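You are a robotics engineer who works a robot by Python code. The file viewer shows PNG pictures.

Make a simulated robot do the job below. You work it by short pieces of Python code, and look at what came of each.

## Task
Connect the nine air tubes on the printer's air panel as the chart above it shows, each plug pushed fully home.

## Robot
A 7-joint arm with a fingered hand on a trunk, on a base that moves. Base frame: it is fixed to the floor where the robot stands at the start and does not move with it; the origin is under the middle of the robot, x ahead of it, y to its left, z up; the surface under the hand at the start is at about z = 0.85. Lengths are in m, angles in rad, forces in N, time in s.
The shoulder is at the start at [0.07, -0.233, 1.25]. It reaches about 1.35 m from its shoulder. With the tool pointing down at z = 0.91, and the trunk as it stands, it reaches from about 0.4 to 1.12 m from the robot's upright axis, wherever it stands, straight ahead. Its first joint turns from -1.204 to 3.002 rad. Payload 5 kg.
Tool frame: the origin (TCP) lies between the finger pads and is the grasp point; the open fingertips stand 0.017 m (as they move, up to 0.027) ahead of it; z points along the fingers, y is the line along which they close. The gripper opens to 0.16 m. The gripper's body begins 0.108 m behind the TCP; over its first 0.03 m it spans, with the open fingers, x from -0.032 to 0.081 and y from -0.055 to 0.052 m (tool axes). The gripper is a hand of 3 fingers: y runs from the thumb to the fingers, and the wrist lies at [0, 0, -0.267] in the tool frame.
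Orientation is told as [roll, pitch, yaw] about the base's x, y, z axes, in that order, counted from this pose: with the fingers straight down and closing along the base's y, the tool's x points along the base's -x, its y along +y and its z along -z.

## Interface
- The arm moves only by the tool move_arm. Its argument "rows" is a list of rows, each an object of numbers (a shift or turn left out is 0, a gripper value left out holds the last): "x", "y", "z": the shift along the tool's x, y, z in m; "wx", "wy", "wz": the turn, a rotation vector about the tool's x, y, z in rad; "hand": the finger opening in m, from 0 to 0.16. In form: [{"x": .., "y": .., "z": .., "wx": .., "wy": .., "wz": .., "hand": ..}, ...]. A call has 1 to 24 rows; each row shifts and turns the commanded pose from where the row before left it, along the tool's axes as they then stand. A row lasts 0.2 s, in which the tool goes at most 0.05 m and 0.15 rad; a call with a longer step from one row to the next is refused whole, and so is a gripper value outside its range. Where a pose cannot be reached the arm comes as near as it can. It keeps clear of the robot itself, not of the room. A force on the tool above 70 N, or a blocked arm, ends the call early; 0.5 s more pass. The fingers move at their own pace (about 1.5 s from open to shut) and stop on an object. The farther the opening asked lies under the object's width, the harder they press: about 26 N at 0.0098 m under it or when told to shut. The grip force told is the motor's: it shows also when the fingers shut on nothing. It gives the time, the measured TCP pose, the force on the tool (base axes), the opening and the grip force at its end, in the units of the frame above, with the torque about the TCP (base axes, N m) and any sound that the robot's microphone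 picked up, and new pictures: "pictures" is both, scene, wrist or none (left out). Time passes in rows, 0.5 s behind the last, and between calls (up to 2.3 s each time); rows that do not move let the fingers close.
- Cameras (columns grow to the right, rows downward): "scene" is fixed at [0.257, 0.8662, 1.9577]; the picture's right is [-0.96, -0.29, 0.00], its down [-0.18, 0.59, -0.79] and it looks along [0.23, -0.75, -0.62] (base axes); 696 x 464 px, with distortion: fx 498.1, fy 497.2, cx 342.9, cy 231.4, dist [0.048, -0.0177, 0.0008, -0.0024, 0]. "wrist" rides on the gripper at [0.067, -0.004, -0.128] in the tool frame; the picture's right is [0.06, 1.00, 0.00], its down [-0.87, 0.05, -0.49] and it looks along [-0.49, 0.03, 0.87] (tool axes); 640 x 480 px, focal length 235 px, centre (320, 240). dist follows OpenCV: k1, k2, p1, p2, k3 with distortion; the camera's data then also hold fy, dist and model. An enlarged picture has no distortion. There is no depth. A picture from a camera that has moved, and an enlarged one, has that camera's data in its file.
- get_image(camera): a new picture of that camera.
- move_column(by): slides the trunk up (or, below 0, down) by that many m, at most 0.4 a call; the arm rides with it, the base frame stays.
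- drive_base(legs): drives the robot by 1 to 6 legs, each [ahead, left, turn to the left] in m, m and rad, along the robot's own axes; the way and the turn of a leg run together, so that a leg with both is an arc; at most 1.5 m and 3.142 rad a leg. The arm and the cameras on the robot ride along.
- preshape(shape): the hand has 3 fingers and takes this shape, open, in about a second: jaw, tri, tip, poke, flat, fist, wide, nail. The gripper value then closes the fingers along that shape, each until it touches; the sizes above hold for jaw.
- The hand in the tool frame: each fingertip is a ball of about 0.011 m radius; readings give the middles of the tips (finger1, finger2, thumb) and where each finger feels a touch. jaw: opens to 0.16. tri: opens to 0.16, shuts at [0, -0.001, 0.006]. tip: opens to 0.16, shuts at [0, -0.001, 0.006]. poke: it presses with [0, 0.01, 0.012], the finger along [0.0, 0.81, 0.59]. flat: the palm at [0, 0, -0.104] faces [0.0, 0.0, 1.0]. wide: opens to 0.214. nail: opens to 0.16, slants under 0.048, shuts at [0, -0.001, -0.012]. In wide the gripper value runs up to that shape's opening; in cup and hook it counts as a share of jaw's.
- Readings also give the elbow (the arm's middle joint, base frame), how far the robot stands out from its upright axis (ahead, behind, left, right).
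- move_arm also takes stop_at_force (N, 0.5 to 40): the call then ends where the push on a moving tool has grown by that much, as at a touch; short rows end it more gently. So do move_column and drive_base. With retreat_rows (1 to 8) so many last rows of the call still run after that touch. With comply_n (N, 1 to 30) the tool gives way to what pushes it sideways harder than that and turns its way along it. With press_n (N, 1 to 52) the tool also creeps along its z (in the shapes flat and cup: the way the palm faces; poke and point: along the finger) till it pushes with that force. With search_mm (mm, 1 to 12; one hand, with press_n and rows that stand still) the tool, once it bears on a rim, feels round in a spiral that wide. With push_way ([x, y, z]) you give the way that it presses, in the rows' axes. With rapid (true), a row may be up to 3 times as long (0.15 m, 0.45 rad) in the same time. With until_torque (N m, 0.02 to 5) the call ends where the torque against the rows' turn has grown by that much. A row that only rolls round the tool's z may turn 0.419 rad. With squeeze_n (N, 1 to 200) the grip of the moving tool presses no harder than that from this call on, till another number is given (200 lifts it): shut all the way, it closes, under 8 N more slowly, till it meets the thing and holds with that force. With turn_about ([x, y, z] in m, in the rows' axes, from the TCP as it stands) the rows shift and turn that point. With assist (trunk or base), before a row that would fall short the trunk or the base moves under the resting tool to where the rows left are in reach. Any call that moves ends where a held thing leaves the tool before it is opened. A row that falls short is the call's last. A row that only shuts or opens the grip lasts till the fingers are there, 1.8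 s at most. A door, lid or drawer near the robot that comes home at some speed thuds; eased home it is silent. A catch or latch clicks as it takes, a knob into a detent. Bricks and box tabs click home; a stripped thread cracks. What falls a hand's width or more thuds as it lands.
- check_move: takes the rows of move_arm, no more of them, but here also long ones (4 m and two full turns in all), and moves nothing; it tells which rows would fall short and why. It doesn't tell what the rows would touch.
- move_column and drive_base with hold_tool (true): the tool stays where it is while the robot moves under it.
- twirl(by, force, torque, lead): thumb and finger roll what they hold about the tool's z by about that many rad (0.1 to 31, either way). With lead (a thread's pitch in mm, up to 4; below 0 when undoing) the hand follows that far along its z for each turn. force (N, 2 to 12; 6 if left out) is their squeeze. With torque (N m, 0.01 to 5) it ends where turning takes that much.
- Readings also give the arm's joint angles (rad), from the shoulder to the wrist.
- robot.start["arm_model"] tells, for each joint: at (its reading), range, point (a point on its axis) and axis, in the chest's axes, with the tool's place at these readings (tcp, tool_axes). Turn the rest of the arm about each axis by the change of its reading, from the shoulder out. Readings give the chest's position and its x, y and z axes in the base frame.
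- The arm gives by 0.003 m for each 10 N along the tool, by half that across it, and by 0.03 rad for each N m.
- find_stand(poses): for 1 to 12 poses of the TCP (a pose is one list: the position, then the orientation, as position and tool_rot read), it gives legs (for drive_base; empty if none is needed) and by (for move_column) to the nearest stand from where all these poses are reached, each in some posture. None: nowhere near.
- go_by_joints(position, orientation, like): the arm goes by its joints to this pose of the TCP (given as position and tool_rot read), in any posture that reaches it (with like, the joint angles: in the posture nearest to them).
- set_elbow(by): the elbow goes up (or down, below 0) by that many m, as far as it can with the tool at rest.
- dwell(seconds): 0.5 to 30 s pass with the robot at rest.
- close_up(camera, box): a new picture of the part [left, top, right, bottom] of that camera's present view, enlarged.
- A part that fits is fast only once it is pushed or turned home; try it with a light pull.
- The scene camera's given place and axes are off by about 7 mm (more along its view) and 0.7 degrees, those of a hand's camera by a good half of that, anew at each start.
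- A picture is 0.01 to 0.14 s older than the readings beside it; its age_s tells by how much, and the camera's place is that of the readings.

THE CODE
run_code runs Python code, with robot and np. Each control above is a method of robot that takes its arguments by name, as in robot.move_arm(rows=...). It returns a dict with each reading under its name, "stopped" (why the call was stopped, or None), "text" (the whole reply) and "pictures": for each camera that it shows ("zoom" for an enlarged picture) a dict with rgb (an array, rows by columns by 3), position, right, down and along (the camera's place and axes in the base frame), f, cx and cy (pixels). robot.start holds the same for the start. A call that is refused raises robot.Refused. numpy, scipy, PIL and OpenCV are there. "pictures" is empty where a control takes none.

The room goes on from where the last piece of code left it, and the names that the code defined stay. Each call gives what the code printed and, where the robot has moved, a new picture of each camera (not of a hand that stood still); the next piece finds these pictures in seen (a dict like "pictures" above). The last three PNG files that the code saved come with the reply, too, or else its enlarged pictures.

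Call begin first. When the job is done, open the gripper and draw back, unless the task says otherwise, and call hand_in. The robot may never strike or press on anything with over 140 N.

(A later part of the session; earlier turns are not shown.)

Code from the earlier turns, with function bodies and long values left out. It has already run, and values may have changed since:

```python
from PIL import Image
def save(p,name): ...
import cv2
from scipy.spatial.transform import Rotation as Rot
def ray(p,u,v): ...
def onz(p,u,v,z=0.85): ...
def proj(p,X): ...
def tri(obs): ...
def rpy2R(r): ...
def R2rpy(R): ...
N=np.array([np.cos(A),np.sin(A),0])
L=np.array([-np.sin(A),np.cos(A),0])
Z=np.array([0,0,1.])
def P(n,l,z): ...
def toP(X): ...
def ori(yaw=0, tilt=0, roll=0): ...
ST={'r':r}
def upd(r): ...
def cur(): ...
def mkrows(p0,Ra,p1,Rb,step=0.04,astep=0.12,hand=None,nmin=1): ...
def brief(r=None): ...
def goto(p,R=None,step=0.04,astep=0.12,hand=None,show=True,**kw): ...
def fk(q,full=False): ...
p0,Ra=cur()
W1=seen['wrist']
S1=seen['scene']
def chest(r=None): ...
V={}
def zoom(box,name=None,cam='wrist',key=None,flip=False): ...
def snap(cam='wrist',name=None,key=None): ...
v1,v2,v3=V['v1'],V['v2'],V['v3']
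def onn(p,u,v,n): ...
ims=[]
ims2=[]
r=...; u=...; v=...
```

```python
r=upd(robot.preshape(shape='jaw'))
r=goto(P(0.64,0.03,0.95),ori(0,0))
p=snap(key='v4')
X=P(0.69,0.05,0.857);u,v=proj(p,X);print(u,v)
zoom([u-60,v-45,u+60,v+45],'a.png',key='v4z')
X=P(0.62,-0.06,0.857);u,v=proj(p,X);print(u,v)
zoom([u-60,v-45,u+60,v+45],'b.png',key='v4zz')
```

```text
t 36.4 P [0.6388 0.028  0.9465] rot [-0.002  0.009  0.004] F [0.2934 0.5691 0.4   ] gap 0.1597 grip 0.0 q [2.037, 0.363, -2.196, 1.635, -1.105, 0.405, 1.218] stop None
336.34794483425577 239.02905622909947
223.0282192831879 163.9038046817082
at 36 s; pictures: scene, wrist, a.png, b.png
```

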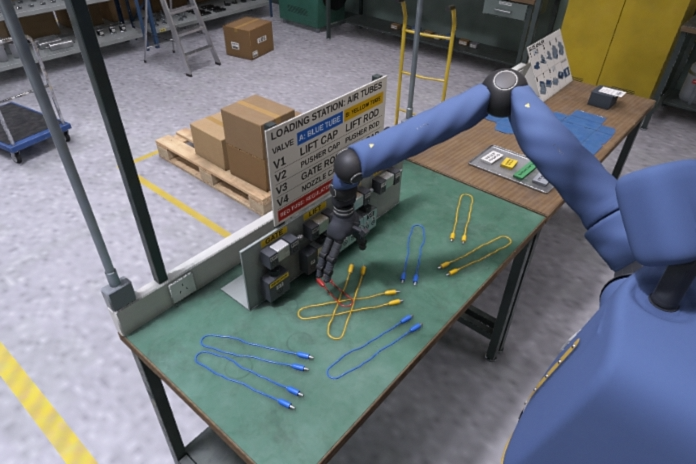

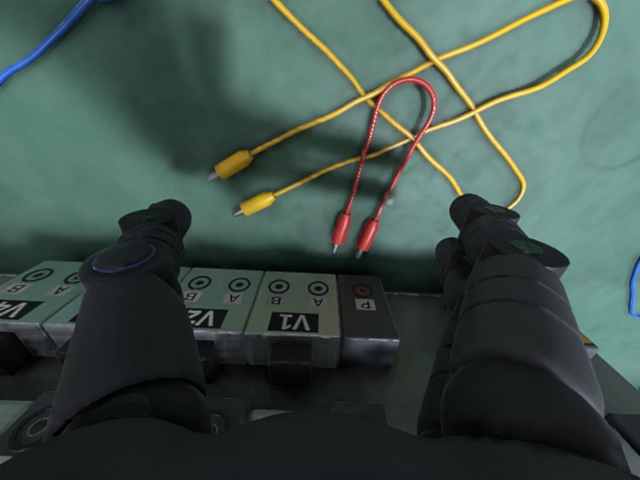

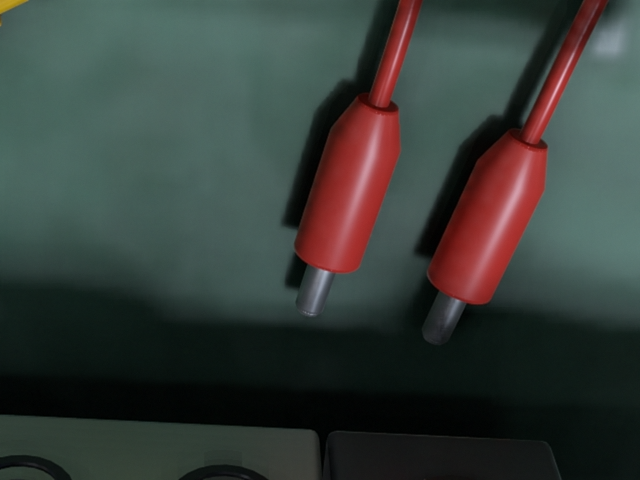

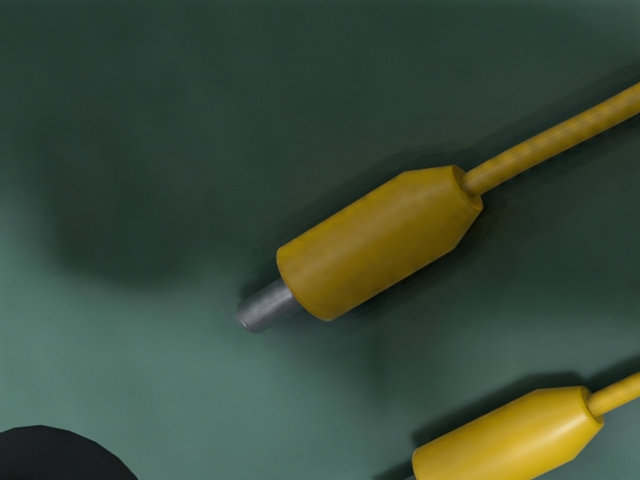

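```python
p=V['v4z']
zz=0.857
pts=dict(tip=(308,308),frontL=(294,250),frontR=(358,262),taperL=(331,130),taperR=(400,150),backL=(358,98),backR=(399,109),pinL=(297,298),pinR=(324,306),tubeL=(384,50),tubeR=(404,55))
Q={k:toP(onz(p,*v,zz)) for k,v in pts.items()}
for k in Q: print(k,Q[k])
d=lambda a,b:np.linalg.norm(a-b)*1000
f=(Q['frontL']+Q['frontR'])/2;t=(Q['taperL']+Q['taperR'])/2;b=(Q['backL']+Q['backR'])/2
print('dia',d(Q['frontL'],Q['frontR']),d(Q['taperL'],Q['taperR']),'back',d(Q['backL'],Q['backR']),'pin',d(Q['pinL'],Q['pinR']),'tube',d(Q['tubeL'],Q['tubeR']),'len pin',d(Q['tip'],f),'cyl',d(f,t),'taper',d(t,b))
def plen(p,pts):
    X=np.array([toP(onz(p,u,v,0.853)) for u,v in pts]);return np.sum(np.linalg.norm(np.diff(X,axis=0),axis=1)),X[0],X[-1]
print('blueA',plen(W1,[(445,82),(443,130),(441,170),(436,186),(428,187),(423,176),(426,130),(428,85)]))
print('blueB',plen(W1,[(403,104),(409,135),(419,165),(420,192),(415,198),(406,193),(399,160),(388,111)]))
print('blueC',plen(W1,[(281,9),(330,25),(365,34),(391,47),(392,61),(385,66),(350,60),(335,51),(278,31)]))
print('blueD',plen(W1,[(200,69),(160,98),(142,104),(126,122),(129,132),(140,135),(172,114),(208,88)]))
print('yelA',plen(W1,[(265,68),(305,102),(344,138),(345,148),(336,151),(310,130),(275,100),(256,84)]))
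print('yelB',plen(W1,[(253,131),(292,110),(341,84),(350,89),(348,100),(300,127),(261,145)]))
print('yelC',plen(W1,[(79,59),(45,79),(14,95),(8,106),(22,119),(50,105),(93,78)]))
print('yelD',plen(S1,[(451,263),(475,249),(500,238),(510,239),(509,244),(485,256),(460,269)]))
print('red',plen(W1,[(285,153),(291,120),(293,109),(302,107),(306,115),(296,155)]))
```

```text
tip [0.706  0.0488 0.857 ]
frontL [0.6926 0.0447 0.857 ]
frontR [0.6945 0.0578 0.857 ]
taperL [0.6661 0.0493 0.857 ]
taperR [0.6693 0.0629 0.857 ]
backL [0.6593 0.0537 0.857 ]
backR [0.6609 0.0616 0.857 ]
pinL [0.7038 0.0463 0.857 ]
pinR [0.7053 0.052  0.857 ]
tubeL [0.6495 0.0573 0.857 ]
tubeR [0.6502 0.0611 0.857 ]
dia 13.227909353972576 14.005178937558687 back 8.133693453410189 pin 5.9067672147860035 tube 3.8611872442730064 len pin 12.706143138793635 cyl 26.289494939115194 taper 7.774758509522822
blueA (np.float64(0.5701528695214773), array([0.4694, 0.4626, 0.853 ]), array([0.478 , 0.4213, 0.853 ]))
blueB (np.float64(0.5578107556763318), array([0.5229, 0.3673, 0.853 ]), array([0.541, 0.331, 0.853]))
blueC (np.float64(0.5796636917430024), array([0.3552, 0.0516, 0.853 ]), array([0.3935, 0.0437, 0.853 ]))
blueD (np.float64(0.5552664922942994), array([ 0.4763, -0.1513,  0.853 ]), array([ 0.5152, -0.1386,  0.853 ]))
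yelA (np.float64(0.574910887041163), array([0.4654, 0.0094, 0.853 ]), array([ 0.4998, -0.0154,  0.853 ]))
yelB (np.float64(0.5771466659543208), array([ 0.6095, -0.0322,  0.853 ]), array([ 0.6446, -0.0126,  0.853 ]))
yelC (np.float64(0.5458857251252831), array([ 0.4724, -0.441 ,  0.853 ]), array([ 0.5096, -0.423 ,  0.853 ]))
yelD (np.float64(0.5322965753943616), array([ 0.4263, -0.2733,  0.853 ]), array([ 0.3886, -0.2672,  0.853 ]))
red (np.float64(0.26751797534914235), array([0.6625, 0.0551, 0.853 ]), array([0.6663, 0.0868, 0.853 ]))
at 36 s; pictures: none, as the robot has not moved
```

```python
import time
from scipy import ndimage as ndi, optimize as opt
PORT={}
for i,nm in enumerate(['V1A','V1B','V2A','V2B','V3A','V3B','V4A','V4B']): PORT[nm]=P(0.726,0.034-0.038*i,0.898)
PORT['P']=P(0.725,0.0776,0.898)
for nm,(p,u,v) in dict(OUT=(v3,352,186),GC=(v3,364,272),GR=(v3,290,269),LC=(v1,397,321),LR=(v1,318,317.5),NC=(v2,393,278),NR=(v2,321,275),PC=(v2,242,272)).items():
    PORT[nm]=onn(p,u,v,0.726);print(nm,toP(PORT[nm]))
PORT['PR']=PORT['PC']+PORT['NR']-PORT['NC']
def projN(p,X):
    X=np.array(X)-p['position']; z=X@p['along']
    return np.stack([p['cx']+p['f']*(X@p['right'])/z,p['cy']+p['f']*(X@p['down'])/z],-1)
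def rect(p,C,e1,e2,half=0.018,res=0.0002):
    n=int(half/res);g=np.arange(-n,n+1)*res
    X=C+g[None,:,None]*e1+g[:,None,None]*e2
    uv=projN(p,X).astype(np.float32)
    return cv2.remap(p['rgb'],uv[...,0]-0.5,uv[...,1]-0.5,cv2.INTER_LINEAR)
def findport(p,C,rng=0.007):
    res=0.0002;im=rect(p,C,-L,-Z,0.02,res);g=np.log(im.astype(float).mean(2)+10)
    gx=ndi.gaussian_filter(g,1.5,order=(0,1));gy=ndi.gaussian_filter(g,1.5,order=(1,0))
    th=np.linspace(0,2*np.pi,48,endpoint=False);rr=np.arange(12,56,1.0);c0=(im.shape[0]-1)/2
    cs,sn=np.cos(th),np.sin(th)
    def sc(c):
        x=c[0]+rr[:,None]*cs;y=c[1]+rr[:,None]*sn
        a=ndi.map_coordinates(gx,[y,x],order=1)*cs+ndi.map_coordinates(gy,[y,x],order=1)*sn
        a=np.tanh(a/0.03)
        return np.sum(a.mean(1)**2)
    k=int(rng/res)
    best=max(((sc((c0+i,c0+j)),c0+i,c0+j) for i in range(-k,k+1,3) for j in range(-k,k+1,3)))
    o=opt.minimize(lambda c:-sc(c),best[1:],method='Nelder-Mead',options=dict(xatol=0.05,initial_simplex=np.array(best[1:])+np.array([[0,0],[1.5,0],[0,1.5]])))
    X=C-L*(o.x[0]-c0)*res-Z*(o.x[1]-c0)*res
    im=im.copy();cv2.circle(im,(int(round(o.x[0])),int(round(o.x[1]))),2,(255,0,0),-1)
    return X,-o.fun,im
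r=goto(P(0.64,0.0,0.96),ori(0,0.6))
t=time.time();ims=[]
for nm in ['P','V1A','V1B','V2A','LC','LR']:
    p0=snap() if not ims else p0
    u,v=proj(p0,PORT[nm]);p=zoom([u-53,v-40,u+53,v+40])
    X,s,im=findport(p,PORT[nm]);ims.append(im);print(nm,toP(X),s,time.time()-t)
Image.fromarray(np.hstack(ims)).save('a.png')
```

```text
OUT [0.726  0.2194 0.8947]
GC [0.726  0.2298 1.0148]
GR [0.726  0.1474 1.0157]
LC [0.726  0.0591 1.0155]
LR [ 0.726  -0.0233  1.0156]
NC [ 0.726  -0.1094  1.0144]
NR [ 0.726  -0.1912  1.0149]
PC [ 0.726  -0.2789  1.0159]
t 38.0 P [0.6392 0.0008 0.9625] rot [ 0.004 -0.607 -0.006] F [ 0.336  -0.5071  0.    ] gap 0.1597 grip 0.0 q [2.047, 0.538, -2.169, 2.044, -1.004, -0.393, 1.424] stop None
P [0.725  0.0763 0.8973] 15.187027893462247 1.6735143661499023
V1A [0.726  0.0332 0.897 ] 19.763052030841337 2.2212748527526855
V1B [ 0.726  -0.005   0.8972] 20.244259396589815 2.9363577365875244
V2A [ 0.726  -0.043   0.8975] 19.98971759863754 3.620009422302246
LC [0.726  0.059  1.0158] 15.947587213943804 4.413714408874512
LR [ 0.726  -0.0233  1.0157] 15.035963483644252 5.0489583015441895
at 38 s; pictures: scene, wrist, a.png
```

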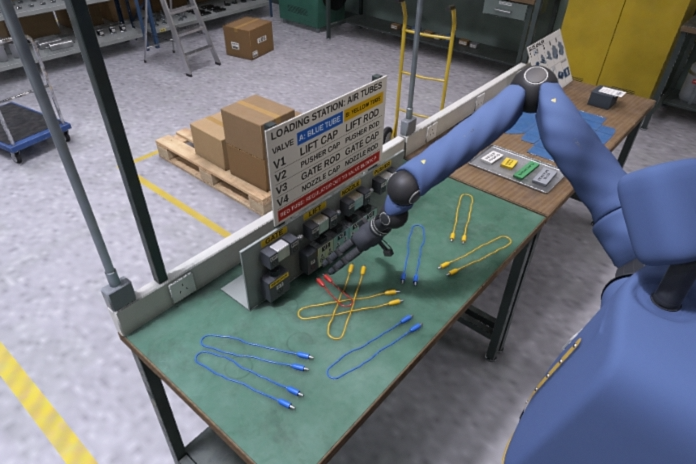

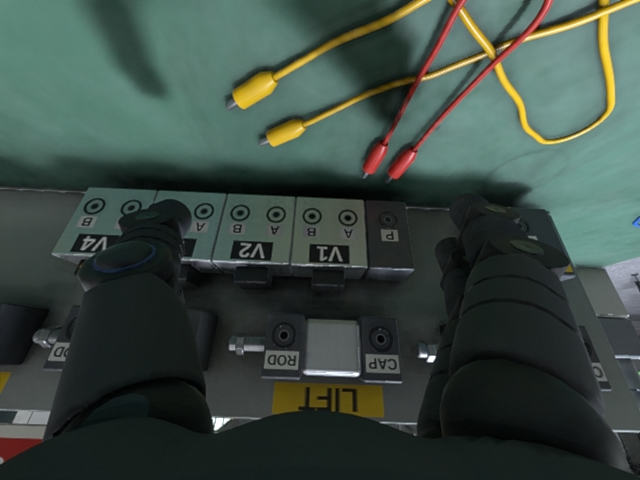

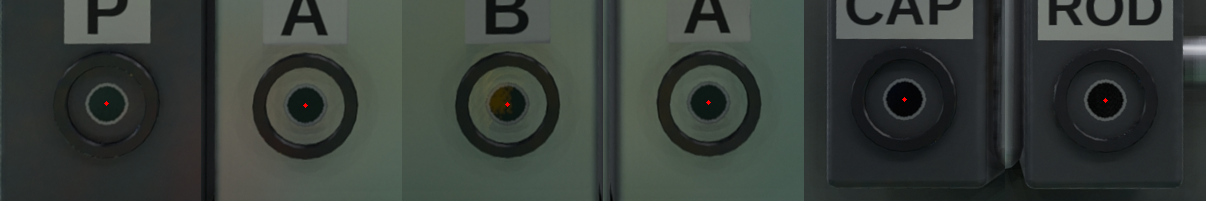

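```python
def findport(p,C,rng=0.007):
    res=0.0002;im=rect(p,C,-L,-Z,0.02,res);g=np.log(im.astype(float).mean(2)+10)
    gx=ndi.gaussian_filter(g,1.2,order=(0,1));gy=ndi.gaussian_filter(g,1.2,order=(1,0))
    th=np.linspace(0,2*np.pi,48,endpoint=False);c0=(im.shape[0]-1)/2
    cs,sn=np.cos(th),np.sin(th)
    def sc(c,rr):
        x=c[0]+rr[:,None]*cs;y=c[1]+rr[:,None]*sn
        a=ndi.map_coordinates(gx,[y,x],order=1)*cs+ndi.map_coordinates(gy,[y,x],order=1)*sn
        a=np.tanh(a/0.04)
        return np.sum(a.mean(1)**2)
    k=int(rng/res);r1=np.arange(12,56,1.0);r2=np.arange(12,28,0.5)
    best=max(((sc((c0+i,c0+j),r1),c0+i,c0+j) for i in range(-k,k+1,3) for j in range(-k,k+1,3)))
    o=opt.minimize(lambda c:-sc(c,r2),best[1:],method='Nelder-Mead',options=dict(xatol=0.05,initial_simplex=np.array(best[1:])+np.array([[0,0],[1.5,0],[0,1.5]])))
    X=C-L*(o.x[0]-c0)*res-Z*(o.x[1]-c0)*res
    im=im.copy();cv2.circle(im,(int(round(o.x[0])),int(round(o.x[1]))),2,(255,0,0),-1)
    return X,best[0],im
OBS=[];VIEWS=[]
def visible(u,v):
    if not(20<u<620 and 20<v<395): return False
    if v<185: return True
    return 222<u<420
def survey():
    p0=snap();VIEWS.append(p0);out=[]
    for nm in PORT:
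        u,v=proj(p0,PORT[nm])
        if not visible(u,v): continue
        u=np.clip(u,54,586);v=np.clip(v,41,439)
        p=zoom([u-53,v-40,u+53,v+40])
        X,s,im=findport(p,PORT[nm]);out.append((nm,round(s,1)))
        if s>8:
            uv=proj(p,X);OBS.append((len(VIEWS)-1,nm,(uv[0]-p['cx'])/p['f'],(uv[1]-p['cy'])/p['f']))
    print(out)
survey()
poses=[((0.65,0.17,0.97),(0,0.5,0)),((0.62,0.15,0.97),(-0.5,0.5,0)),((0.65,0.08,0.95),(0,0.1,0)),((0.62,0.03,1.0),(0.4,0.5,0)),((0.62,-0.05,0.99),(0,0.6,0.6)),((0.62,-0.08,0.99),(0,0.6,-0.6)),((0.65,-0.14,0.96),(0,0.5,0)),((0.62,-0.14,1.02),(0,1.0,0)),((0.62,-0.22,0.98),(0.45,0.4,0)),((0.65,-0.3,0.98),(0,0.5,0)),((0.6,-0.26,1.0),(-0.45,0.4,0)),((0.52,-0.15,1.05),(0,0.3,0))]
for pp,oo in poses:
    goto(P(*pp),ori(*oo));survey()
```

```text
[('V1A', np.float64(14.5)), ('V1B', np.float64(15.1)), ('V2A', np.float64(13.6)), ('V2B', np.float64(15.1)), ('P', np.float64(11.1)), ('LC', np.float64(11.5)), ('LR', np.float64(9.6))]
t 39.5 P [0.6493 0.1715 0.972 ] rot [ 0.    -0.496  0.   ] F [-0.4663 -0.4273  0.8   ] gap 0.1597 grip 0.2 q [2.014, 0.246, -2.058, 1.836, -1.096, -0.18, 1.553] stop None
[('P', np.float64(12.1)), ('OUT', np.float64(12.1)), ('GC', np.float64(11.4)), ('GR', np.float64(13.0))]
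t 40.9 P [0.6192 0.1478 0.9693] rot [ 0.003 -0.501 -0.503] F [-0.1729  0.1418 -0.1   ] gap 0.1597 grip 0.1 q [2.054, 0.115, -2.11, 1.812, -1.271, -0.072, 2.126] stop None
[('V1A', np.float64(14.5)), ('V1B', np.float64(14.2)), ('V2A', np.float64(13.5)), ('P', np.float64(11.2)), ('GR', np.float64(10.8)), ('LC', np.float64(12.4))]
t 42.4 P [0.6512 0.08   0.9494] rot [-0.001 -0.098  0.002] F [0.2739 0.1223 0.2   ] gap 0.1597 grip 0.1 q [2.016, 0.319, -2.143, 1.651, -1.089, 0.284, 1.299] stop None
[('V1A', np.float64(13.0)), ('V1B', np.float64(12.9)), ('P', np.float64(9.6))]
t 43.9 P [0.6201 0.0303 0.9983] rot [-0.004 -0.499  0.405] F [ 0.3865 -0.375  -0.3   ] gap 0.1597 grip 0.1 q [2.124, 0.6, -2.171, 2.032, -0.855, -0.131, 0.969] stop None
[('V1A', np.float64(14.1)), ('V1B', np.float64(14.4)), ('V2A', np.float64(12.9)), ('V2B', np.float64(11.9)), ('V3A', np.float64(11.3)), ('V3B', np.float64(11.2)), ('V4A', np.float64(13.3)), ('P', np.float64(12.1)), ('OUT', np.float64(10.5)), ('GR', np.float64(9.5)), ('LC', np.float64(10.0))]
t 45.8 P [ 0.6211 -0.051   0.9908] rot [ 0.693 -0.481 -0.367] F [ 0.8218  0.367  -1.    ] gap 0.1597 grip 0.0 q [1.969, 1.0, -2.117, 2.108, -0.515, -0.211, 1.19] stop None
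[('V1A', np.float64(13.0)), ('V1B', np.float64(12.2)), ('V2A', np.float64(16.1)), ('V2B', np.float64(13.7)), ('P', np.float64(9.5)), ('OUT', np.float64(8.6)), ('LC', np.float64(10.0)), ('LR', np.float64(11.2)), ('NC', np.float64(9.6))]
t 48.4 P [ 0.6176 -0.0773  0.9912] rot [-0.695 -0.494  0.366] F [-0.0115  0.7615 -0.5   ] gap 0.1597 grip 0.0 q [2.175, 0.223, -2.388, 2.044, -1.337, -0.335, 1.517] stop None
[('V1B', np.float64(13.2)), ('V2A', np.float64(14.8)), ('V2B', np.float64(12.4)), ('V3A', np.float64(13.0)), ('V3B', np.float64(12.6)), ('V4A', np.float64(15.2)), ('V4B', np.float64(13.2)), ('LR', np.float64(11.0)), ('NC', np.float64(11.1)), ('PR', np.float64(13.5))]
t 50.1 P [ 0.6515 -0.1408  0.9591] rot [-0.004 -0.499  0.001] F [-0.2332 -0.2136  0.    ] gap 0.1597 grip 0.2 q [2.021, 0.794, -2.122, 1.974, -1.038, -0.255, 1.114] stop None
[('V2A', np.float64(13.0)), ('V2B', np.float64(11.6)), ('V3A', np.float64(13.6)), ('V3B', np.float64(14.7)), ('V4A', np.float64(13.0)), ('V4B', np.float64(11.7)), ('NC', np.float64(12.4)), ('NR', np.float64(11.9))]
t 51.5 P [ 0.619  -0.1418  1.0187] rot [ 0.003 -0.995  0.001] F [-0.0195 -0.4468 -0.1   ] gap 0.1597 grip 0.1 q [2.011, 0.955, -2.138, 2.271, -0.838, -0.869, 1.059] stop None
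[('V1A', np.float64(13.9)), ('V1B', np.float64(13.8)), ('V2A', np.float64(13.6)), ('V2B', np.float64(15.1)), ('V3A', np.float64(13.1)), ('V3B', np.float64(15.7)), ('V4A', np.float64(15.0)), ('V4B', np.float64(13.4)), ('P', np.float64(11.0)), ('NC', np.float64(9.8)), ('NR', np.float64(9.4))]
t 53.3 P [ 0.6187 -0.2198  0.982 ] rot [ 0.    -0.404  0.449] F [-0.1418 -0.1729  1.1   ] gap 0.1597 grip 0.0 q [2.103, 0.993, -2.157, 1.93, -0.988, 0.035, 0.469] stop None
[('V1B', np.float64(13.6)), ('V2A', np.float64(12.2)), ('V2B', np.float64(13.4)), ('V3A', np.float64(13.1)), ('V3B', np.float64(12.6)), ('V4A', np.float64(12.9)), ('V4B', np.float64(13.9)), ('NC', np.float64(13.3)), ('NR', np.float64(10.5))]
t 54.6 P [ 0.6513 -0.2991  0.9803] rot [ 0.001 -0.498 -0.005] F [-0.4858 -0.8741  0.    ] gap 0.1597 grip 0.1 q [2.053, 1.045, -2.107, 1.904, -1.047, -0.185, 0.81] stop None
[('V4A', np.float64(10.7)), ('V4B', np.float64(12.7)), ('PC', np.float64(10.0)), ('PR', np.float64(13.7))]
t 55.8 P [ 0.5989 -0.2606  1.0006] rot [ 0.001 -0.402 -0.448] F [ 0.367  -0.8218 -0.1   ] gap 0.1597 grip 0.0 q [2.082, 0.911, -2.079, 1.977, -1.319, -0.162, 1.457] stop None
[('V2A', np.float64(12.6)), ('V4A', np.float64(14.0)), ('V4B', np.float64(13.3)), ('PC', np.float64(10.5)), ('PR', np.float64(10.8))]
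t 57.6 P [ 0.5198 -0.1489  1.0499] rot [ 0.002 -0.297 -0.001] F [ 0.3865 -0.375   0.3   ] gap 0.1597 grip 0.1 q [2.208, 0.873, -2.063, 2.155, -1.264, 0.054, 1.234] stop None
[('V1B', np.float64(15.3)), ('V2A', np.float64(15.6)), ('V2B', np.float64(14.9)), ('V3A', np.float64(16.1)), ('V3B', np.float64(14.6)), ('V4A', np.float64(16.6)), ('V4B', np.float64(15.4)), ('LR', np.float64(10.5)), ('NC', np.float64(10.1)), ('NR', np.float64(9.8))]
at 58 s; pictures: scene, wrist, 177_zoom.png, 178_zoom.png, 179_zoom.png
```

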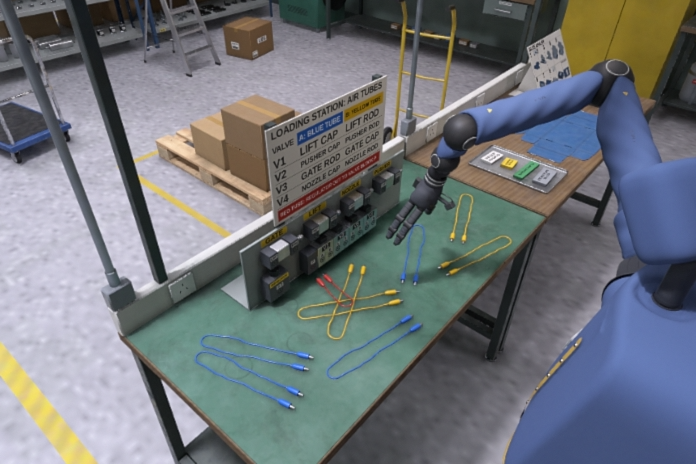

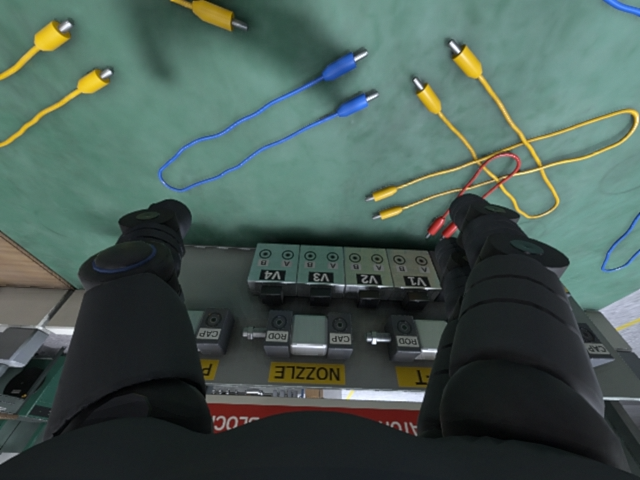

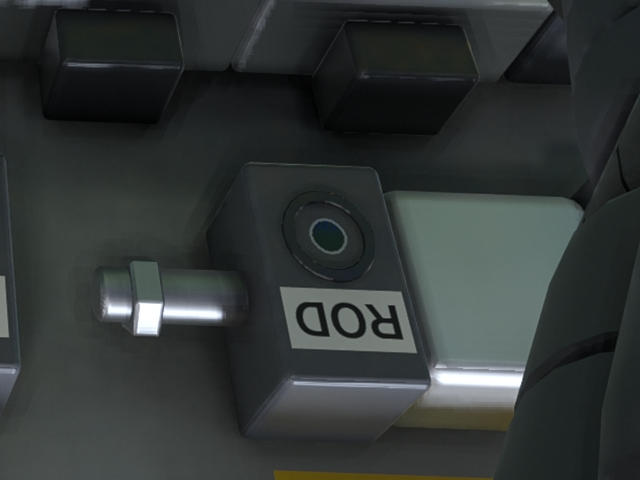

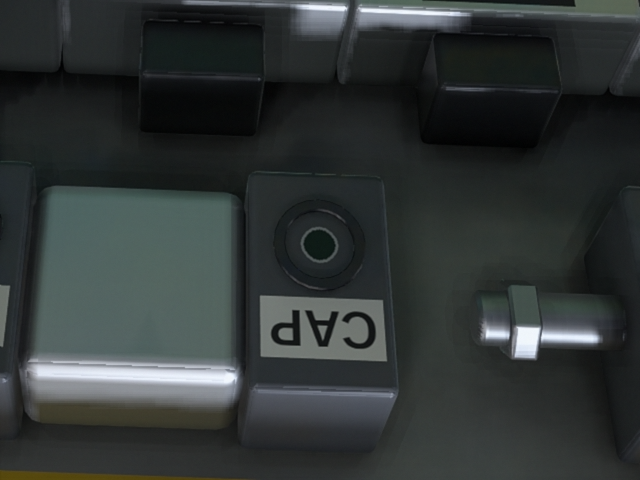

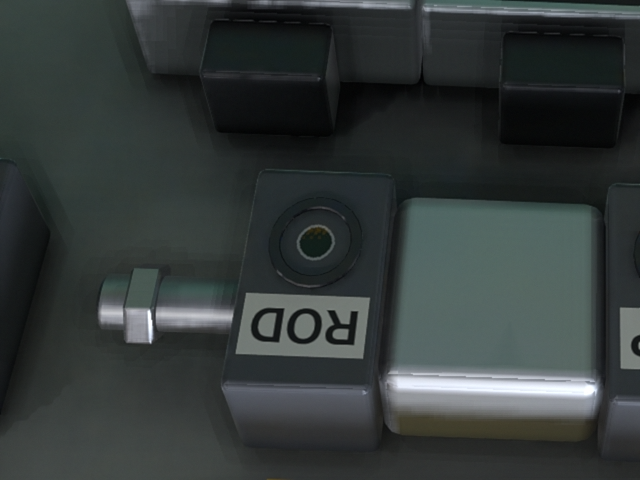

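```python
def camR(p): return np.stack([p['right'],p['down'],p['along']],1)
for p in VIEWS:
    print(p['tR'].T@(p['position']-p['tp']), Rot.from_matrix(p['tR'].T@camR(p)).as_rotvec())
names=list(PORT)
def unpack(x): return x[:3],x[3:6],x[6],x[7:7+54].reshape(18,3),x[61:].reshape(-1,6)
def resid(x,sp=0.0003,sr=0.001):
    dt,dr,df,Xs,dv=unpack(x);out=[]
    for vi,nm,a,b in OBS:
        p=VIEWS[vi];Rc=camR(p);c=p['position']+Rc@dt+dv[vi,:3];Rc=Rot.from_rotvec(dv[vi,3:]).as_matrix()@Rc@Rot.from_rotvec(dr).as_matrix()
        Y=Rc.T@(Xs[names.index(nm)]-c);out+=[((1+df)*Y[0]/Y[2]-a)/0.0005,((1+df)*Y[1]/Y[2]-b)/0.0005]
    return np.concatenate([out,dt/0.004,dr/0.008,[df/0.01],(dv[:,:3]/sp).ravel(),(dv[:,3:]/sr).ravel()])
x0=np.concatenate([np.zeros(7),np.array([PORT[n] for n in names]).ravel(),np.zeros(6*len(VIEWS))])
o=opt.least_squares(resid,x0,loss='soft_l1',x_scale=0.001)
dt,dr,df,Xs,dv=unpack(o.x)
print('dt',dt,'dr',dr,'df',df,'rms',np.sqrt(np.mean(o.fun[:2*len(OBS)]**2)))
print(dv*1000)
cov=np.linalg.inv(o.jac.T@o.jac);print('sd',np.sqrt(np.diag(cov))[:10]*1000)
for n,X in zip(names,Xs): print(n,toP(X))
```

```text
[ 0.0676 -0.0036 -0.1269] [-0.413  -0.3886  1.4728]
[ 0.0669 -0.0054 -0.1298] [-0.413  -0.3861  1.4724]
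[ 0.0665 -0.0037 -0.1264] [-0.4132 -0.3864  1.4706]
[ 0.066  -0.0035 -0.1281] [-0.4149 -0.384   1.4701]
[ 0.0673 -0.0052 -0.1296] [-0.4147 -0.3872  1.4708]
[ 0.0677 -0.0026 -0.1264] [-0.4122 -0.3883  1.473 ]
[ 0.0666 -0.0031 -0.1274] [-0.4105 -0.3861  1.473 ]
[ 0.0668 -0.0055 -0.1275] [-0.4082 -0.3858  1.4708]
[ 0.067  -0.0028 -0.1273] [-0.4128 -0.392   1.4727]
[ 0.0648 -0.0047 -0.1274] [-0.4104 -0.3837  1.4746]
[ 0.0685 -0.0031 -0.1269] [-0.412  -0.388   1.4717]
[ 0.0672 -0.005  -0.1258] [-0.4126 -0.3864  1.4742]
[ 0.0679 -0.0039 -0.129 ] [-0.4085 -0.3869  1.4718]
dt [0.0021 0.0023 0.0013] dr [-0.0021 -0.008   0.0043] df -0.00022192435798375313 rms 0.28055084789908297
[[-0.2152  0.2327  0.1861 -0.3823  0.2539  0.4695]
 [ 0.9903  0.1897 -1.0685 -0.0703  0.1992  1.8229]
 [-0.1278  0.1494  0.767   0.936  -0.6409 -0.3346]
 [-0.7313 -0.4403 -0.1047 -0.3807  0.8735 -0.8505]
 [ 0.2452  0.274  -0.7559  0.3398  0.1768 -0.554 ]
 [-0.0165 -0.3382  0.2229 -0.1866 -0.495  -0.2754]
 [ 0.1607 -0.3513  0.4875 -0.7609 -0.8946 -0.1962]
 [-0.1914  1.0132  0.5701  1.3574 -0.4083 -0.0433]
 [-0.7602 -0.3469 -0.0566 -0.5396  1.1073 -1.0558]
 [-0.5546 -0.0825 -0.3032 -0.1077  0.7758  0.4348]
 [ 0.2273 -0.243  -0.0864 -0.1241 -0.2566 -0.5593]
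 [ 0.445   0.4171 -0.0173 -0.6043  0.0373  1.2802]
 [ 0.4105 -0.0158 -0.1081  0.5789 -0.9102  0.2851]]
code14:17: RuntimeWarning: invalid value encountered in sqrt
  cov=np.linalg.inv(o.jac.T@o.jac);print('sd',np.sqrt(np.diag(cov))[:10]*1000)
sd [0.562  0.6122 0.7482 1.296  1.173  1.1898 2.0158 0.5171 0.5342 0.6498]
V1A [0.7269 0.0335 0.9   ]
V1B [ 0.7272 -0.0045  0.8999]
V2A [ 0.7275 -0.0425  0.8998]
V2B [ 0.7278 -0.0805  0.8997]
V3A [ 0.7281 -0.1185  0.8997]
V3B [ 0.7284 -0.1565  0.8996]
V4A [ 0.7287 -0.1945  0.8994]
V4B [ 0.7289 -0.2325  0.8994]
P [0.7264 0.0764 0.9001]
OUT [0.7256 0.2187 0.9002]
GC [0.6615 0.2093 1.0305]
GR [0.7259 0.1471 1.0183]
LC [0.7267 0.0592 1.018 ]
LR [ 0.7274 -0.0227  1.0178]
NC [ 0.7284 -0.1107  1.0176]
NR [ 0.7289 -0.1928  1.0175]
PC [ 0.7289 -0.2808  1.0175]
PR [ 0.7301 -0.3631  1.0171]
at 58 s; pictures: none, as the robot has not moved
```

```python
def tiny(): Image.fromarray(np.zeros((8,8,3),np.uint8)).save('t.png')
def rep(tag):
    p=snap();r=ST['r'];c,Ca=chest();pf,Rf=fk(r['joint angles'])
    print(tag,'read',toP(r['position']),r['tool_rot'],'cam-derived',toP(p['position']-p['tR']@np.array([0.067,-0.004,-0.128])),'cam',toP(p['position']),p['along'],'fk',toP(c+Ca@pf),'F',r['force'])
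rep('now')
for i in range(3):
    upd(robot.dwell(seconds=1));rep('dw')
for i in range(3):
    upd(robot.move_arm(rows=[dict(x=0.0)]));rep('zero')
for i in range(4):
    upd(robot.move_arm(rows=[dict(y=0.001)]));rep('1mm')
upd(robot.dwell(seconds=1));rep('dw')
tiny()
```

```text
now read [ 0.5198 -0.1489  1.0499] [0.002, -0.297, -0.421] cam-derived [ 0.5186 -0.1488  1.0506] cam [ 0.4171 -0.1529  1.1534] [ 0.6721 -0.2675 -0.6905] fk [ 0.5148 -0.1483  1.0537] F [0.2, -0.5, 0.3]
dw read [ 0.5199 -0.1489  1.0501] [0.002, -0.297, -0.421] cam-derived [ 0.5188 -0.1488  1.0508] cam [ 0.4172 -0.153   1.1536] [ 0.672  -0.2674 -0.6906] fk [ 0.5149 -0.1483  1.0537] F [-0.4, 0.5, -0.3]
dw read [ 0.5199 -0.1489  1.0501] [0.002, -0.297, -0.421] cam-derived [ 0.5188 -0.1488  1.0508] cam [ 0.4172 -0.153   1.1536] [ 0.672  -0.2674 -0.6906] fk [ 0.5149 -0.1483  1.0537] F [-0.3, 0.0, 0.3]
dw read [ 0.5199 -0.1489  1.0501] [0.002, -0.297, -0.421] cam-derived [ 0.5188 -0.1488  1.0508] cam [ 0.4172 -0.153   1.1536] [ 0.672  -0.2674 -0.6906] fk [ 0.5149 -0.1483  1.0537] F [0.9, 1.2, -0.5]
zero read [ 0.5193 -0.1499  1.0504] [0.002, -0.297, -0.421] cam-derived [ 0.5188 -0.1494  1.0496] cam [ 0.4173 -0.1536  1.1524] [ 0.6743 -0.2659 -0.6889] fk [ 0.5149 -0.1483  1.0537] F [-0.8, 0.2, -0.1]
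zero read [ 0.5193 -0.1499  1.0504] [0.002, -0.297, -0.421] cam-derived [ 0.5188 -0.1494  1.0496] cam [ 0.4173 -0.1536  1.1524] [ 0.6744 -0.2659 -0.6889] fk [ 0.5149 -0.1483  1.0537] F [0.5, 0.7, -0.2]
zero read [ 0.5193 -0.1499  1.0504] [0.002, -0.297, -0.421] cam-derived [ 0.5188 -0.1493  1.0496] cam [ 0.4173 -0.1535  1.1524] [ 0.6744 -0.2659 -0.6888] fk [ 0.5149 -0.1483  1.0537] F [0.2, 0.2, -0.2]
1mm read [ 0.5214 -0.1491  1.0497] [0.002, -0.297, -0.421] cam-derived [ 0.5192 -0.148   1.0487] cam [ 0.4176 -0.1521  1.1515] [ 0.674  -0.2657 -0.6892] fk [ 0.5154 -0.1479  1.0528] F [0.0, 1.2, -0.3]
1mm read [ 0.5212 -0.1473  1.0484] [0.002, -0.297, -0.421] cam-derived [ 0.5205 -0.1476  1.0481] cam [ 0.419  -0.1517  1.1509] [ 0.6736 -0.2671 -0.6891] fk [ 0.5167 -0.1453  1.053 ] F [0.7, -0.7, -0.1]
1mm read [ 0.5209 -0.1462  1.0485] [0.002, -0.297, -0.421] cam-derived [ 0.519  -0.1479  1.0477] cam [ 0.4175 -0.1521  1.1505] [ 0.6737 -0.2676 -0.689 ] fk [ 0.5159 -0.145   1.0521] F [-1.2, -0.2, -0.5]
1mm read [ 0.5206 -0.1453  1.0492] [0.002, -0.297, -0.421] cam-derived [ 0.5196 -0.1454  1.0478] cam [ 0.4181 -0.1495  1.1506] [ 0.6742 -0.2663 -0.6889] fk [ 0.5159 -0.1446  1.0521] F [0.5, -0.5, 0.3]
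dw read [ 0.5203 -0.1452  1.0497] [0.002, -0.297, -0.421] cam-derived [ 0.5208 -0.1458  1.0485] cam [ 0.4193 -0.15    1.1513] [ 0.6746 -0.2654 -0.6888] fk [ 0.5162 -0.1439  1.0531] F [-0.3, 0.3, 1.3]
at 65 s; pictures: scene, wrist, t.png
```

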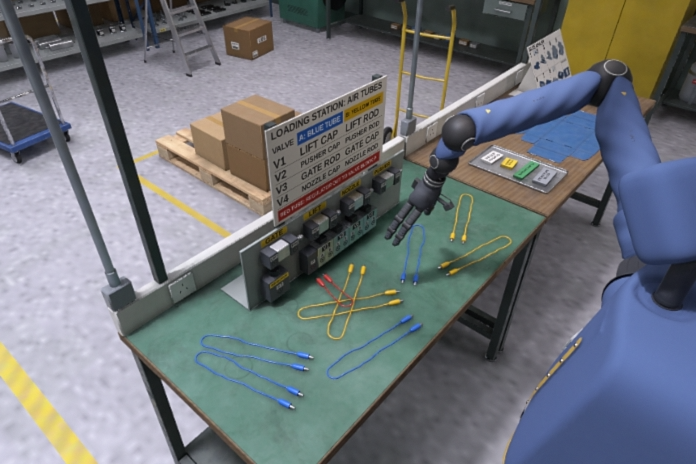

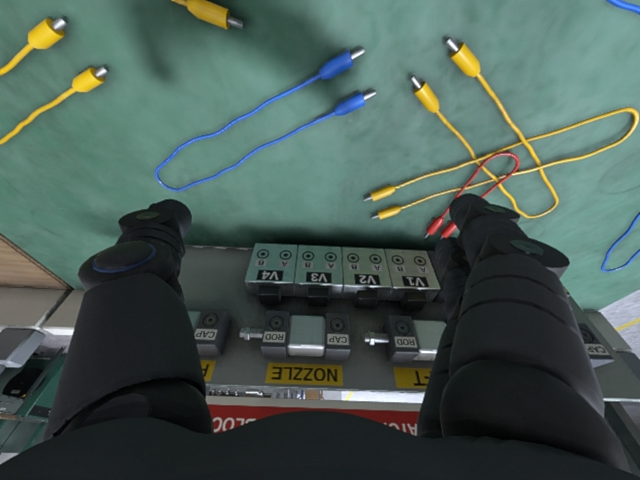

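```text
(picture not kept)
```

```python
CDT,CDR=dt.copy(),dr.copy()
XP={n:X.copy() for n,X in zip(names,Xs)}
A=-0.4125
N=np.array([np.cos(A),np.sin(A),0]);L=np.array([-np.sin(A),np.cos(A),0])
XP['GC']=XP['GR']+0.082*L
for n in XP: print(n,toP(XP[n]))
NF=np.mean([toP(XP[n])[0] for n in XP if n!='PC']);print(NF)
PORT={n:P(NF,toP(X)[1],toP(X)[2]) for n,X in XP.items()}
# nominal camera mount in the tool frame (mean over the views) plus the fitted correction
CRN=Rot.from_matrix([p['tR'].T@camR(p) for p in VIEWS]).mean().as_matrix();CPN=np.array([0.067,-0.004,-0.128])
CP=CPN+CRN@CDT;CR=CRN@Rot.from_rotvec(CDR).as_matrix()
print(CP,CR)
def fixcam(p):
    tp,tR=cur();Rc=camR(p);U,_,Vt=np.linalg.svd(Rc);Rc=U@Vt
    tR2=Rc@CRN.T;tR_=Rot.from_matrix([tR,tR2]).mean().as_matrix()
    tp2=p['position']-tR_@CPN;tp_=(tp+tp2)/2
    R=tR_@CR;p.update(tp=tp_,tR=tR_,position=tp_+tR_@CP,right=R[:,0],down=R[:,1],along=R[:,2]);return p
def zoom(box,name=None,cam='wrist',key=None,flip=False):
    r=robot.close_up(camera=cam,box=[int(round(b)) for b in box]);p=r['pictures']['zoom']
    if cam=='wrist': fixcam(p)
    if name: Image.fromarray(p['rgb'][::-1,::-1] if flip else p['rgb']).save(name)
    if key: V[key]=p
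    return p
def snap(cam='wrist',name=None,key=None):
    r=robot.get_image(camera=cam);p=r['pictures'][cam]
    if cam=='wrist': fixcam(p)
    if name: save(p,name)
    if key: V[key]=p
    return p
def wcam():
    tp,tR=cur();R=tR@CR
    return dict(position=tp+tR@CP,right=R[:,0],down=R[:,1],along=R[:,2],f=234.9,cx=320.,cy=240.)
def zoomat(X,w=107,cam='wrist',name=None):
    p=wcam() if cam=='wrist' else S1;W,H=(640,480) if cam=='wrist' else (696,464)
    u,v=proj(p,X);h=w*H/W;u=np.clip(u,w/2,W-w/2);v=np.clip(v,h/2,H-h/2)
    return zoom([u-w/2,v-h/2,u+w/2,v+h/2],name,cam)
def cmask(rgb,col):
    hsv=cv2.cvtColor(cv2.GaussianBlur(rgb,(0,0),0.8).astype(np.float32)/255,cv2.COLOR_RGB2HSV);h,s,v=hsv[...,0],hsv[...,1],hsv[...,2]
    if col=='r': m=((h<20)|(h>340))&(s>0.42)&(v>0.10)
    if col=='y': m=(h>30)&(h<62)&(s>0.52)&(v>0.14)
    if col=='b': m=(h>205)&(h<240)&(s>0.5)&(v>0.16)
    return m.astype(np.uint8)
PROF=[(0.0,0.0066),(0.0005,0.007),(0.028,0.007),(0.036,0.004)];PIN=0.014
def basis(d):
    a=np.cross(d,[0.01,0.02,1.]);a/=np.linalg.norm(a);return a,np.cross(d,a)
TH=np.linspace(0,2*np.pi,40,endpoint=False)
def hull(p,F,d,prof=None):
    a,b=basis(d);c=np.cos(TH)[:,None]*a+np.sin(TH)[:,None]*b
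    uv=projN(p,np.vstack([F-s*d+r*c for s,r in (prof or PROF)]))
    from scipy.spatial import ConvexHull
    H=ConvexHull(uv);return H,uv
def sdist(p,F,d,pts,prof=None):
    H,uv=hull(p,F,d,prof);return (pts@H.equations[:,:2].T+H.equations[:,2]).max(1)
def draw(p,F,d,im=None,color=(255,255,255)):
    im=p['rgb'].copy() if im is None else im
    for prof in (PROF,[(-PIN,0.003),(0,0.003)]):
        H,uv=hull(p,F,d,prof);cv2.polylines(im,[np.round((uv[H.vertices]-0.5)*16).astype(np.int32)],True,color,1,cv2.LINE_AA,4)
    return im
def plugpts(p,F,d,col):
    C=F-0.016*d;sc=p['f']/((C-p['position'])@p['along'])
    m=cmask(p['rgb'],col);k=max(1,int(0.001*sc));m=cv2.morphologyEx(m,cv2.MORPH_CLOSE,cv2.getStructuringElement(cv2.MORPH_ELLIPSE,(2*k+1,)*2))
    m=ndi.binary_fill_holes(m).astype(np.uint8) if False else m
    k=max(1,int(0.003*sc));mo=cv2.morphologyEx(m,cv2.MORPH_OPEN,cv2.getStructuringElement(cv2.MORPH_ELLIPSE,(2*k+1,)*2))
    n,lab,st,ce=cv2.connectedComponentsWithStats(mo)
    if n<2: return None,sc,None
    uv=proj(p,C);i=1+np.argmin(np.linalg.norm(ce[1:]-uv,axis=1))
    k=max(1,int(0.0012*sc));near=cv2.dilate((lab==i).astype(np.uint8),cv2.getStructuringElement(cv2.MORPH_ELLIPSE,(2*k+1,)*2))
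    cs,_=cv2.findContours(m&near,cv2.RETR_EXTERNAL,cv2.CHAIN_APPROX_NONE);c=max(cs,key=len)[:,0,:]
    er=cv2.erode(m,np.ones((3,3),np.uint8));c=c[er[c[:,1],c[:,0]]==0]
    return c+0.5,sc,ce[i]+0.5
def dirv(yaw,pitch=0): return np.cos(pitch)*(np.cos(yaw)*N+np.sin(yaw)*L)+np.sin(pitch)*Z
def angs(d): d=toP(d);return np.arctan2(d[1],d[0]),np.arcsin(d[2])
ZT=0.85
def fitplug(ps,F,d,col,flat=True,recentre=True,prior=None):
    if isinstance(ps,dict): ps=[ps]
    D=[plugpts(p,F,d,col) for p in ps]
    C=F-0.018*d
    if recentre: C=onz(ps[0],*D[0][2],C[2])-0.001*d
    y,pt=angs(d)
    def un(x):
        dd=dirv(x[3],x[4]);return x[:3]+0.018*dd,dd
    def res(x):
        F_,d_=un(x);out=[(sdist(p,F_,d_,pts)+0.5)/sc/0.0002 for p,(pts,sc,_) in zip(ps,D)]
        return np.concatenate(out)
    best=None
    for dy in (0,-0.4,0.4) if recentre else (0,):
        x=np.array([*C,y+dy,pt])
        for fs in (6,1.5):
            if flat:
                f=lambda z:res(np.array([z[0],z[1],C[2],z[2],0]))
                o=opt.least_squares(f,x[[0,1,3]],loss='cauchy',f_scale=fs,x_scale=[.001,.001,.05],diff_step=None);x=np.array([o.x[0],o.x[1],C[2],o.x[2],0])
            else:
                o=opt.least_squares(res,x,loss='cauchy',f_scale=fs,x_scale=[.001,.001,.001,.05,.05]);x=o.x
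        if best is None or o.cost<best[0]: best=(o.cost,x,np.median(np.abs(o.fun))*0.2)
    F,d=un(best[1]);return F,d,best[2]
goto(P(0.66,0.07,0.92),ori(-0.25,0.26),hand=0.06)
ims=[]
for F in (P(0.694,0.047,0.857),P(0.697,0.073,0.857)):
    p=zoomat(F-0.018*N)
    F1,d1,e=fitplug(p,F,dirv(-0.25),'r');print(toP(F1),angs(d1),e);ims.append(draw(p,F1,d1))
    F2,d2,e=fitplug(p,F1,d1,'r',flat=False,recentre=False);print(toP(F2),angs(d2),e)
Image.fromarray(np.hstack(ims)).save('a.png')
```

```text
V1A [0.7272 0.028  0.9   ]
V1B [ 0.7272 -0.01    0.8999]
V2A [ 0.7272 -0.048   0.8998]
V2B [ 0.7272 -0.0859  0.8997]
V3A [ 0.7272 -0.1239  0.8997]
V3B [ 0.7272 -0.1619  0.8996]
V4A [ 0.7272 -0.1999  0.8994]
V4B [ 0.7271 -0.2379  0.8994]
P [0.727  0.071  0.9001]
OUT [0.7272 0.2133 0.9002]
GC [0.7269 0.2236 1.0183]
GR [0.7269 0.1416 1.0183]
LC [0.7271 0.0537 1.018 ]
LR [ 0.7272 -0.0282  1.0178]
NC [ 0.7276 -0.1162  1.0176]
NR [ 0.7275 -0.1982  1.0175]
PC [ 0.7267 -0.2863  1.0175]
PR [ 0.7274 -0.3686  1.0171]
0.7271926178436726
[ 0.0645 -0.0018 -0.128 ] [[ 0.0549 -0.8683 -0.4931]
 [ 0.9985  0.0501  0.0229]
 [ 0.0048 -0.4936  0.8697]]
t 68.1 P [0.6616 0.0713 0.9145] rot [-0.001  -0.261  -0.2495] F [-0.8416 -1.569   0.    ] gap 0.0591 grip 0.1 q [1.904, 0.349, -2.035, 1.705, -1.187, -0.003, 1.569] stop None
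[0.6987 0.046  0.857 ] (np.float64(-0.19365320731957789), np.float64(0.0)) 0.09353693354938274
[0.7    0.0454 0.8547] (np.float64(-0.20534558582378581), np.float64(-0.08217491448402961)) 0.07095011348936939
[0.7044 0.0733 0.857 ] (np.float64(-0.2460388093376755), np.float64(0.0)) 0.108219254725791
[0.7044 0.0733 0.8563] (np.float64(-0.2476475224189364), np.float64(-0.07388437863277203)) 0.11102814372520814
at 68 s; pictures: scene, wrist, a.png
```

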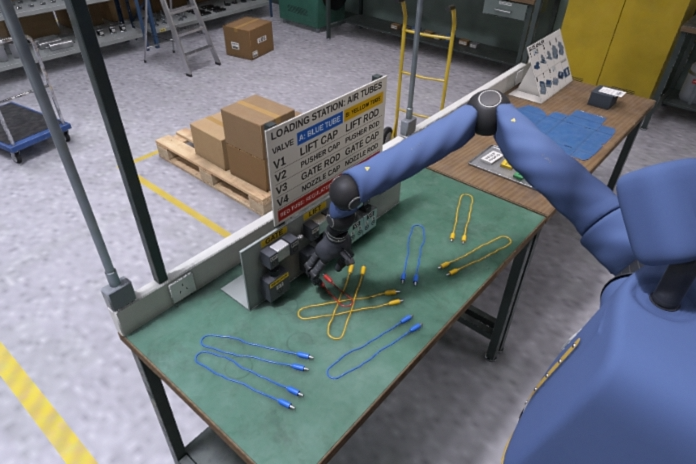

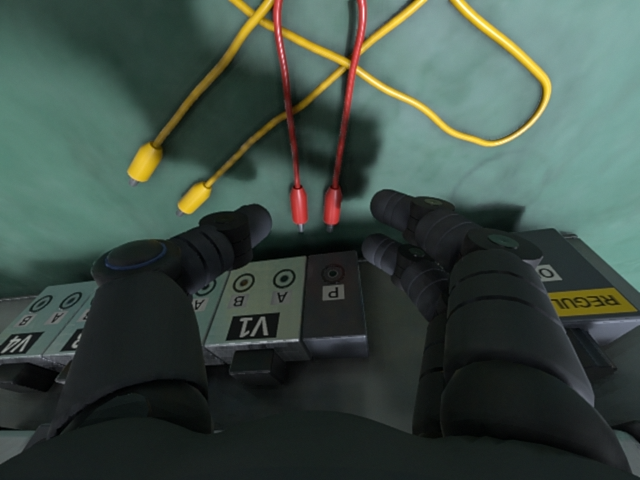

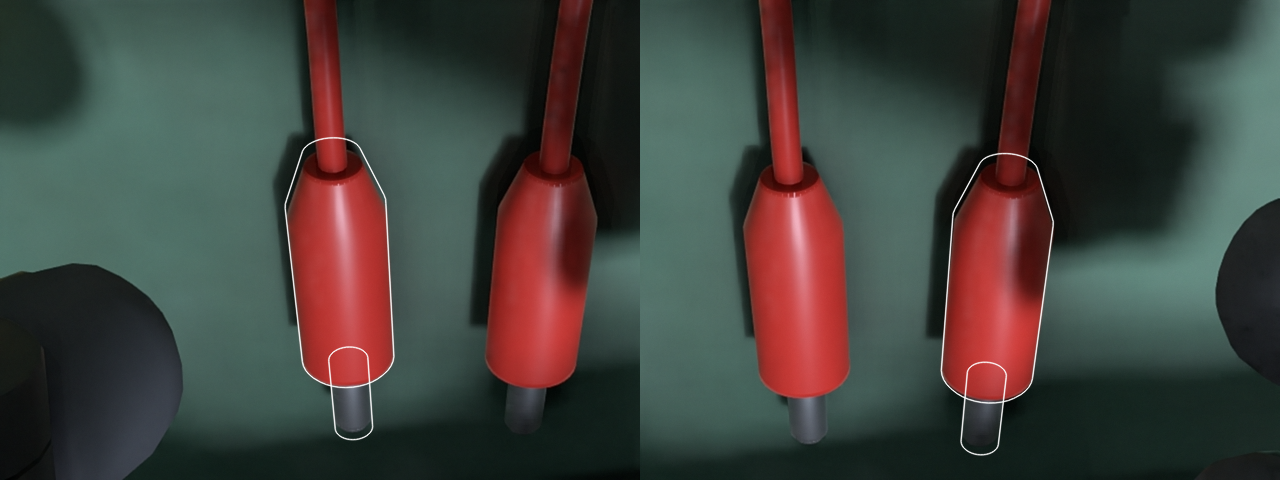

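```python
def settle(p,R,n=2,tol=0.0012,**kw):
    for i in range(n):
        p0,Ra=cur()
        if np.linalg.norm(p0-p)<tol and Rot.from_matrix(Ra.T@R).magnitude()<0.008: break
        r=goto(p,R,show=False,**kw)
        if r['stopped']: break
F=P(0.6987,0.046,0.857);d=dirv(-0.19)
pa=zoomat(F-0.018*N)
goto(P(0.675,0.05,0.93),ori(-0.2,0.0),hand=0.08);pb=zoomat(F-0.018*N)
goto(P(0.66,0.05,0.91),ori(0.3,0.45),hand=0.08);pc=zoomat(F-0.018*N)
ps=[pa,pb,pc];D=[plugpts(p,F,d,'r') for p in ps]
def res(x):
    prof=[(0,x[5]-0.0004),(0.0005,x[5]),(x[6],x[5]),(x[7],x[8])]
    return np.concatenate([(sdist(p,x[:3]+x[9+3*i:12+3*i],dirv(x[3],x[4]),pts,prof)+0.5)/sc/0.0002 for i,(p,(pts,sc,_)) in enumerate(zip(ps,D))]+[x[9:]/0.0002])
o=opt.least_squares(res,np.array([*F,-0.19,0,0.007,0.026,0.034,0.004]+[0]*9),loss='soft_l1',x_scale=[.001]*3+[.05]*2+[.001]*13)
print(toP(o.x[:3]),o.x[3:5],o.x[5:]*1000,np.median(np.abs(o.fun)))
x=o.x;PROF=[(0,x[5]-0.0004),(0.0005,x[5]),(x[6],x[5]),(x[7],x[8])];PIN=0.012
Image.fromarray(np.hstack([draw(p,x[:3]+x[9+3*i:12+3*i],dirv(x[3],x[4])) for i,p in enumerate(ps)])).save('a.png')
```

```text
t 69.2 P [0.675  0.0485 0.9323] rot [ 0.003  -0.001  -0.2025] F [-0.0287  0.3149 -0.1   ] gap 0.0788 grip 0.0 q [1.902, 0.346, -2.037, 1.496, -1.243, 0.332, 1.321] stop None
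t 70.7 P [0.6595 0.05   0.9107] rot [-0.012  -0.442   0.3085] F [-0.3779 -0.3837  1.    ] gap 0.0789 grip 0.1 q [1.922, 0.515, -2.091, 1.88, -0.93, -0.199, 1.002] stop None
[0.6977 0.046  0.8577] [-0.1972 -0.0024] [ 7.0219 25.9804 35.1937  3.4642  0.853  -0.4279 -0.8049 -0.0176 -0.0111  0.2054 -0.3818  0.6997  0.0525] 0.3426715488023534
at 71 s; pictures: scene, wrist, a.png
```

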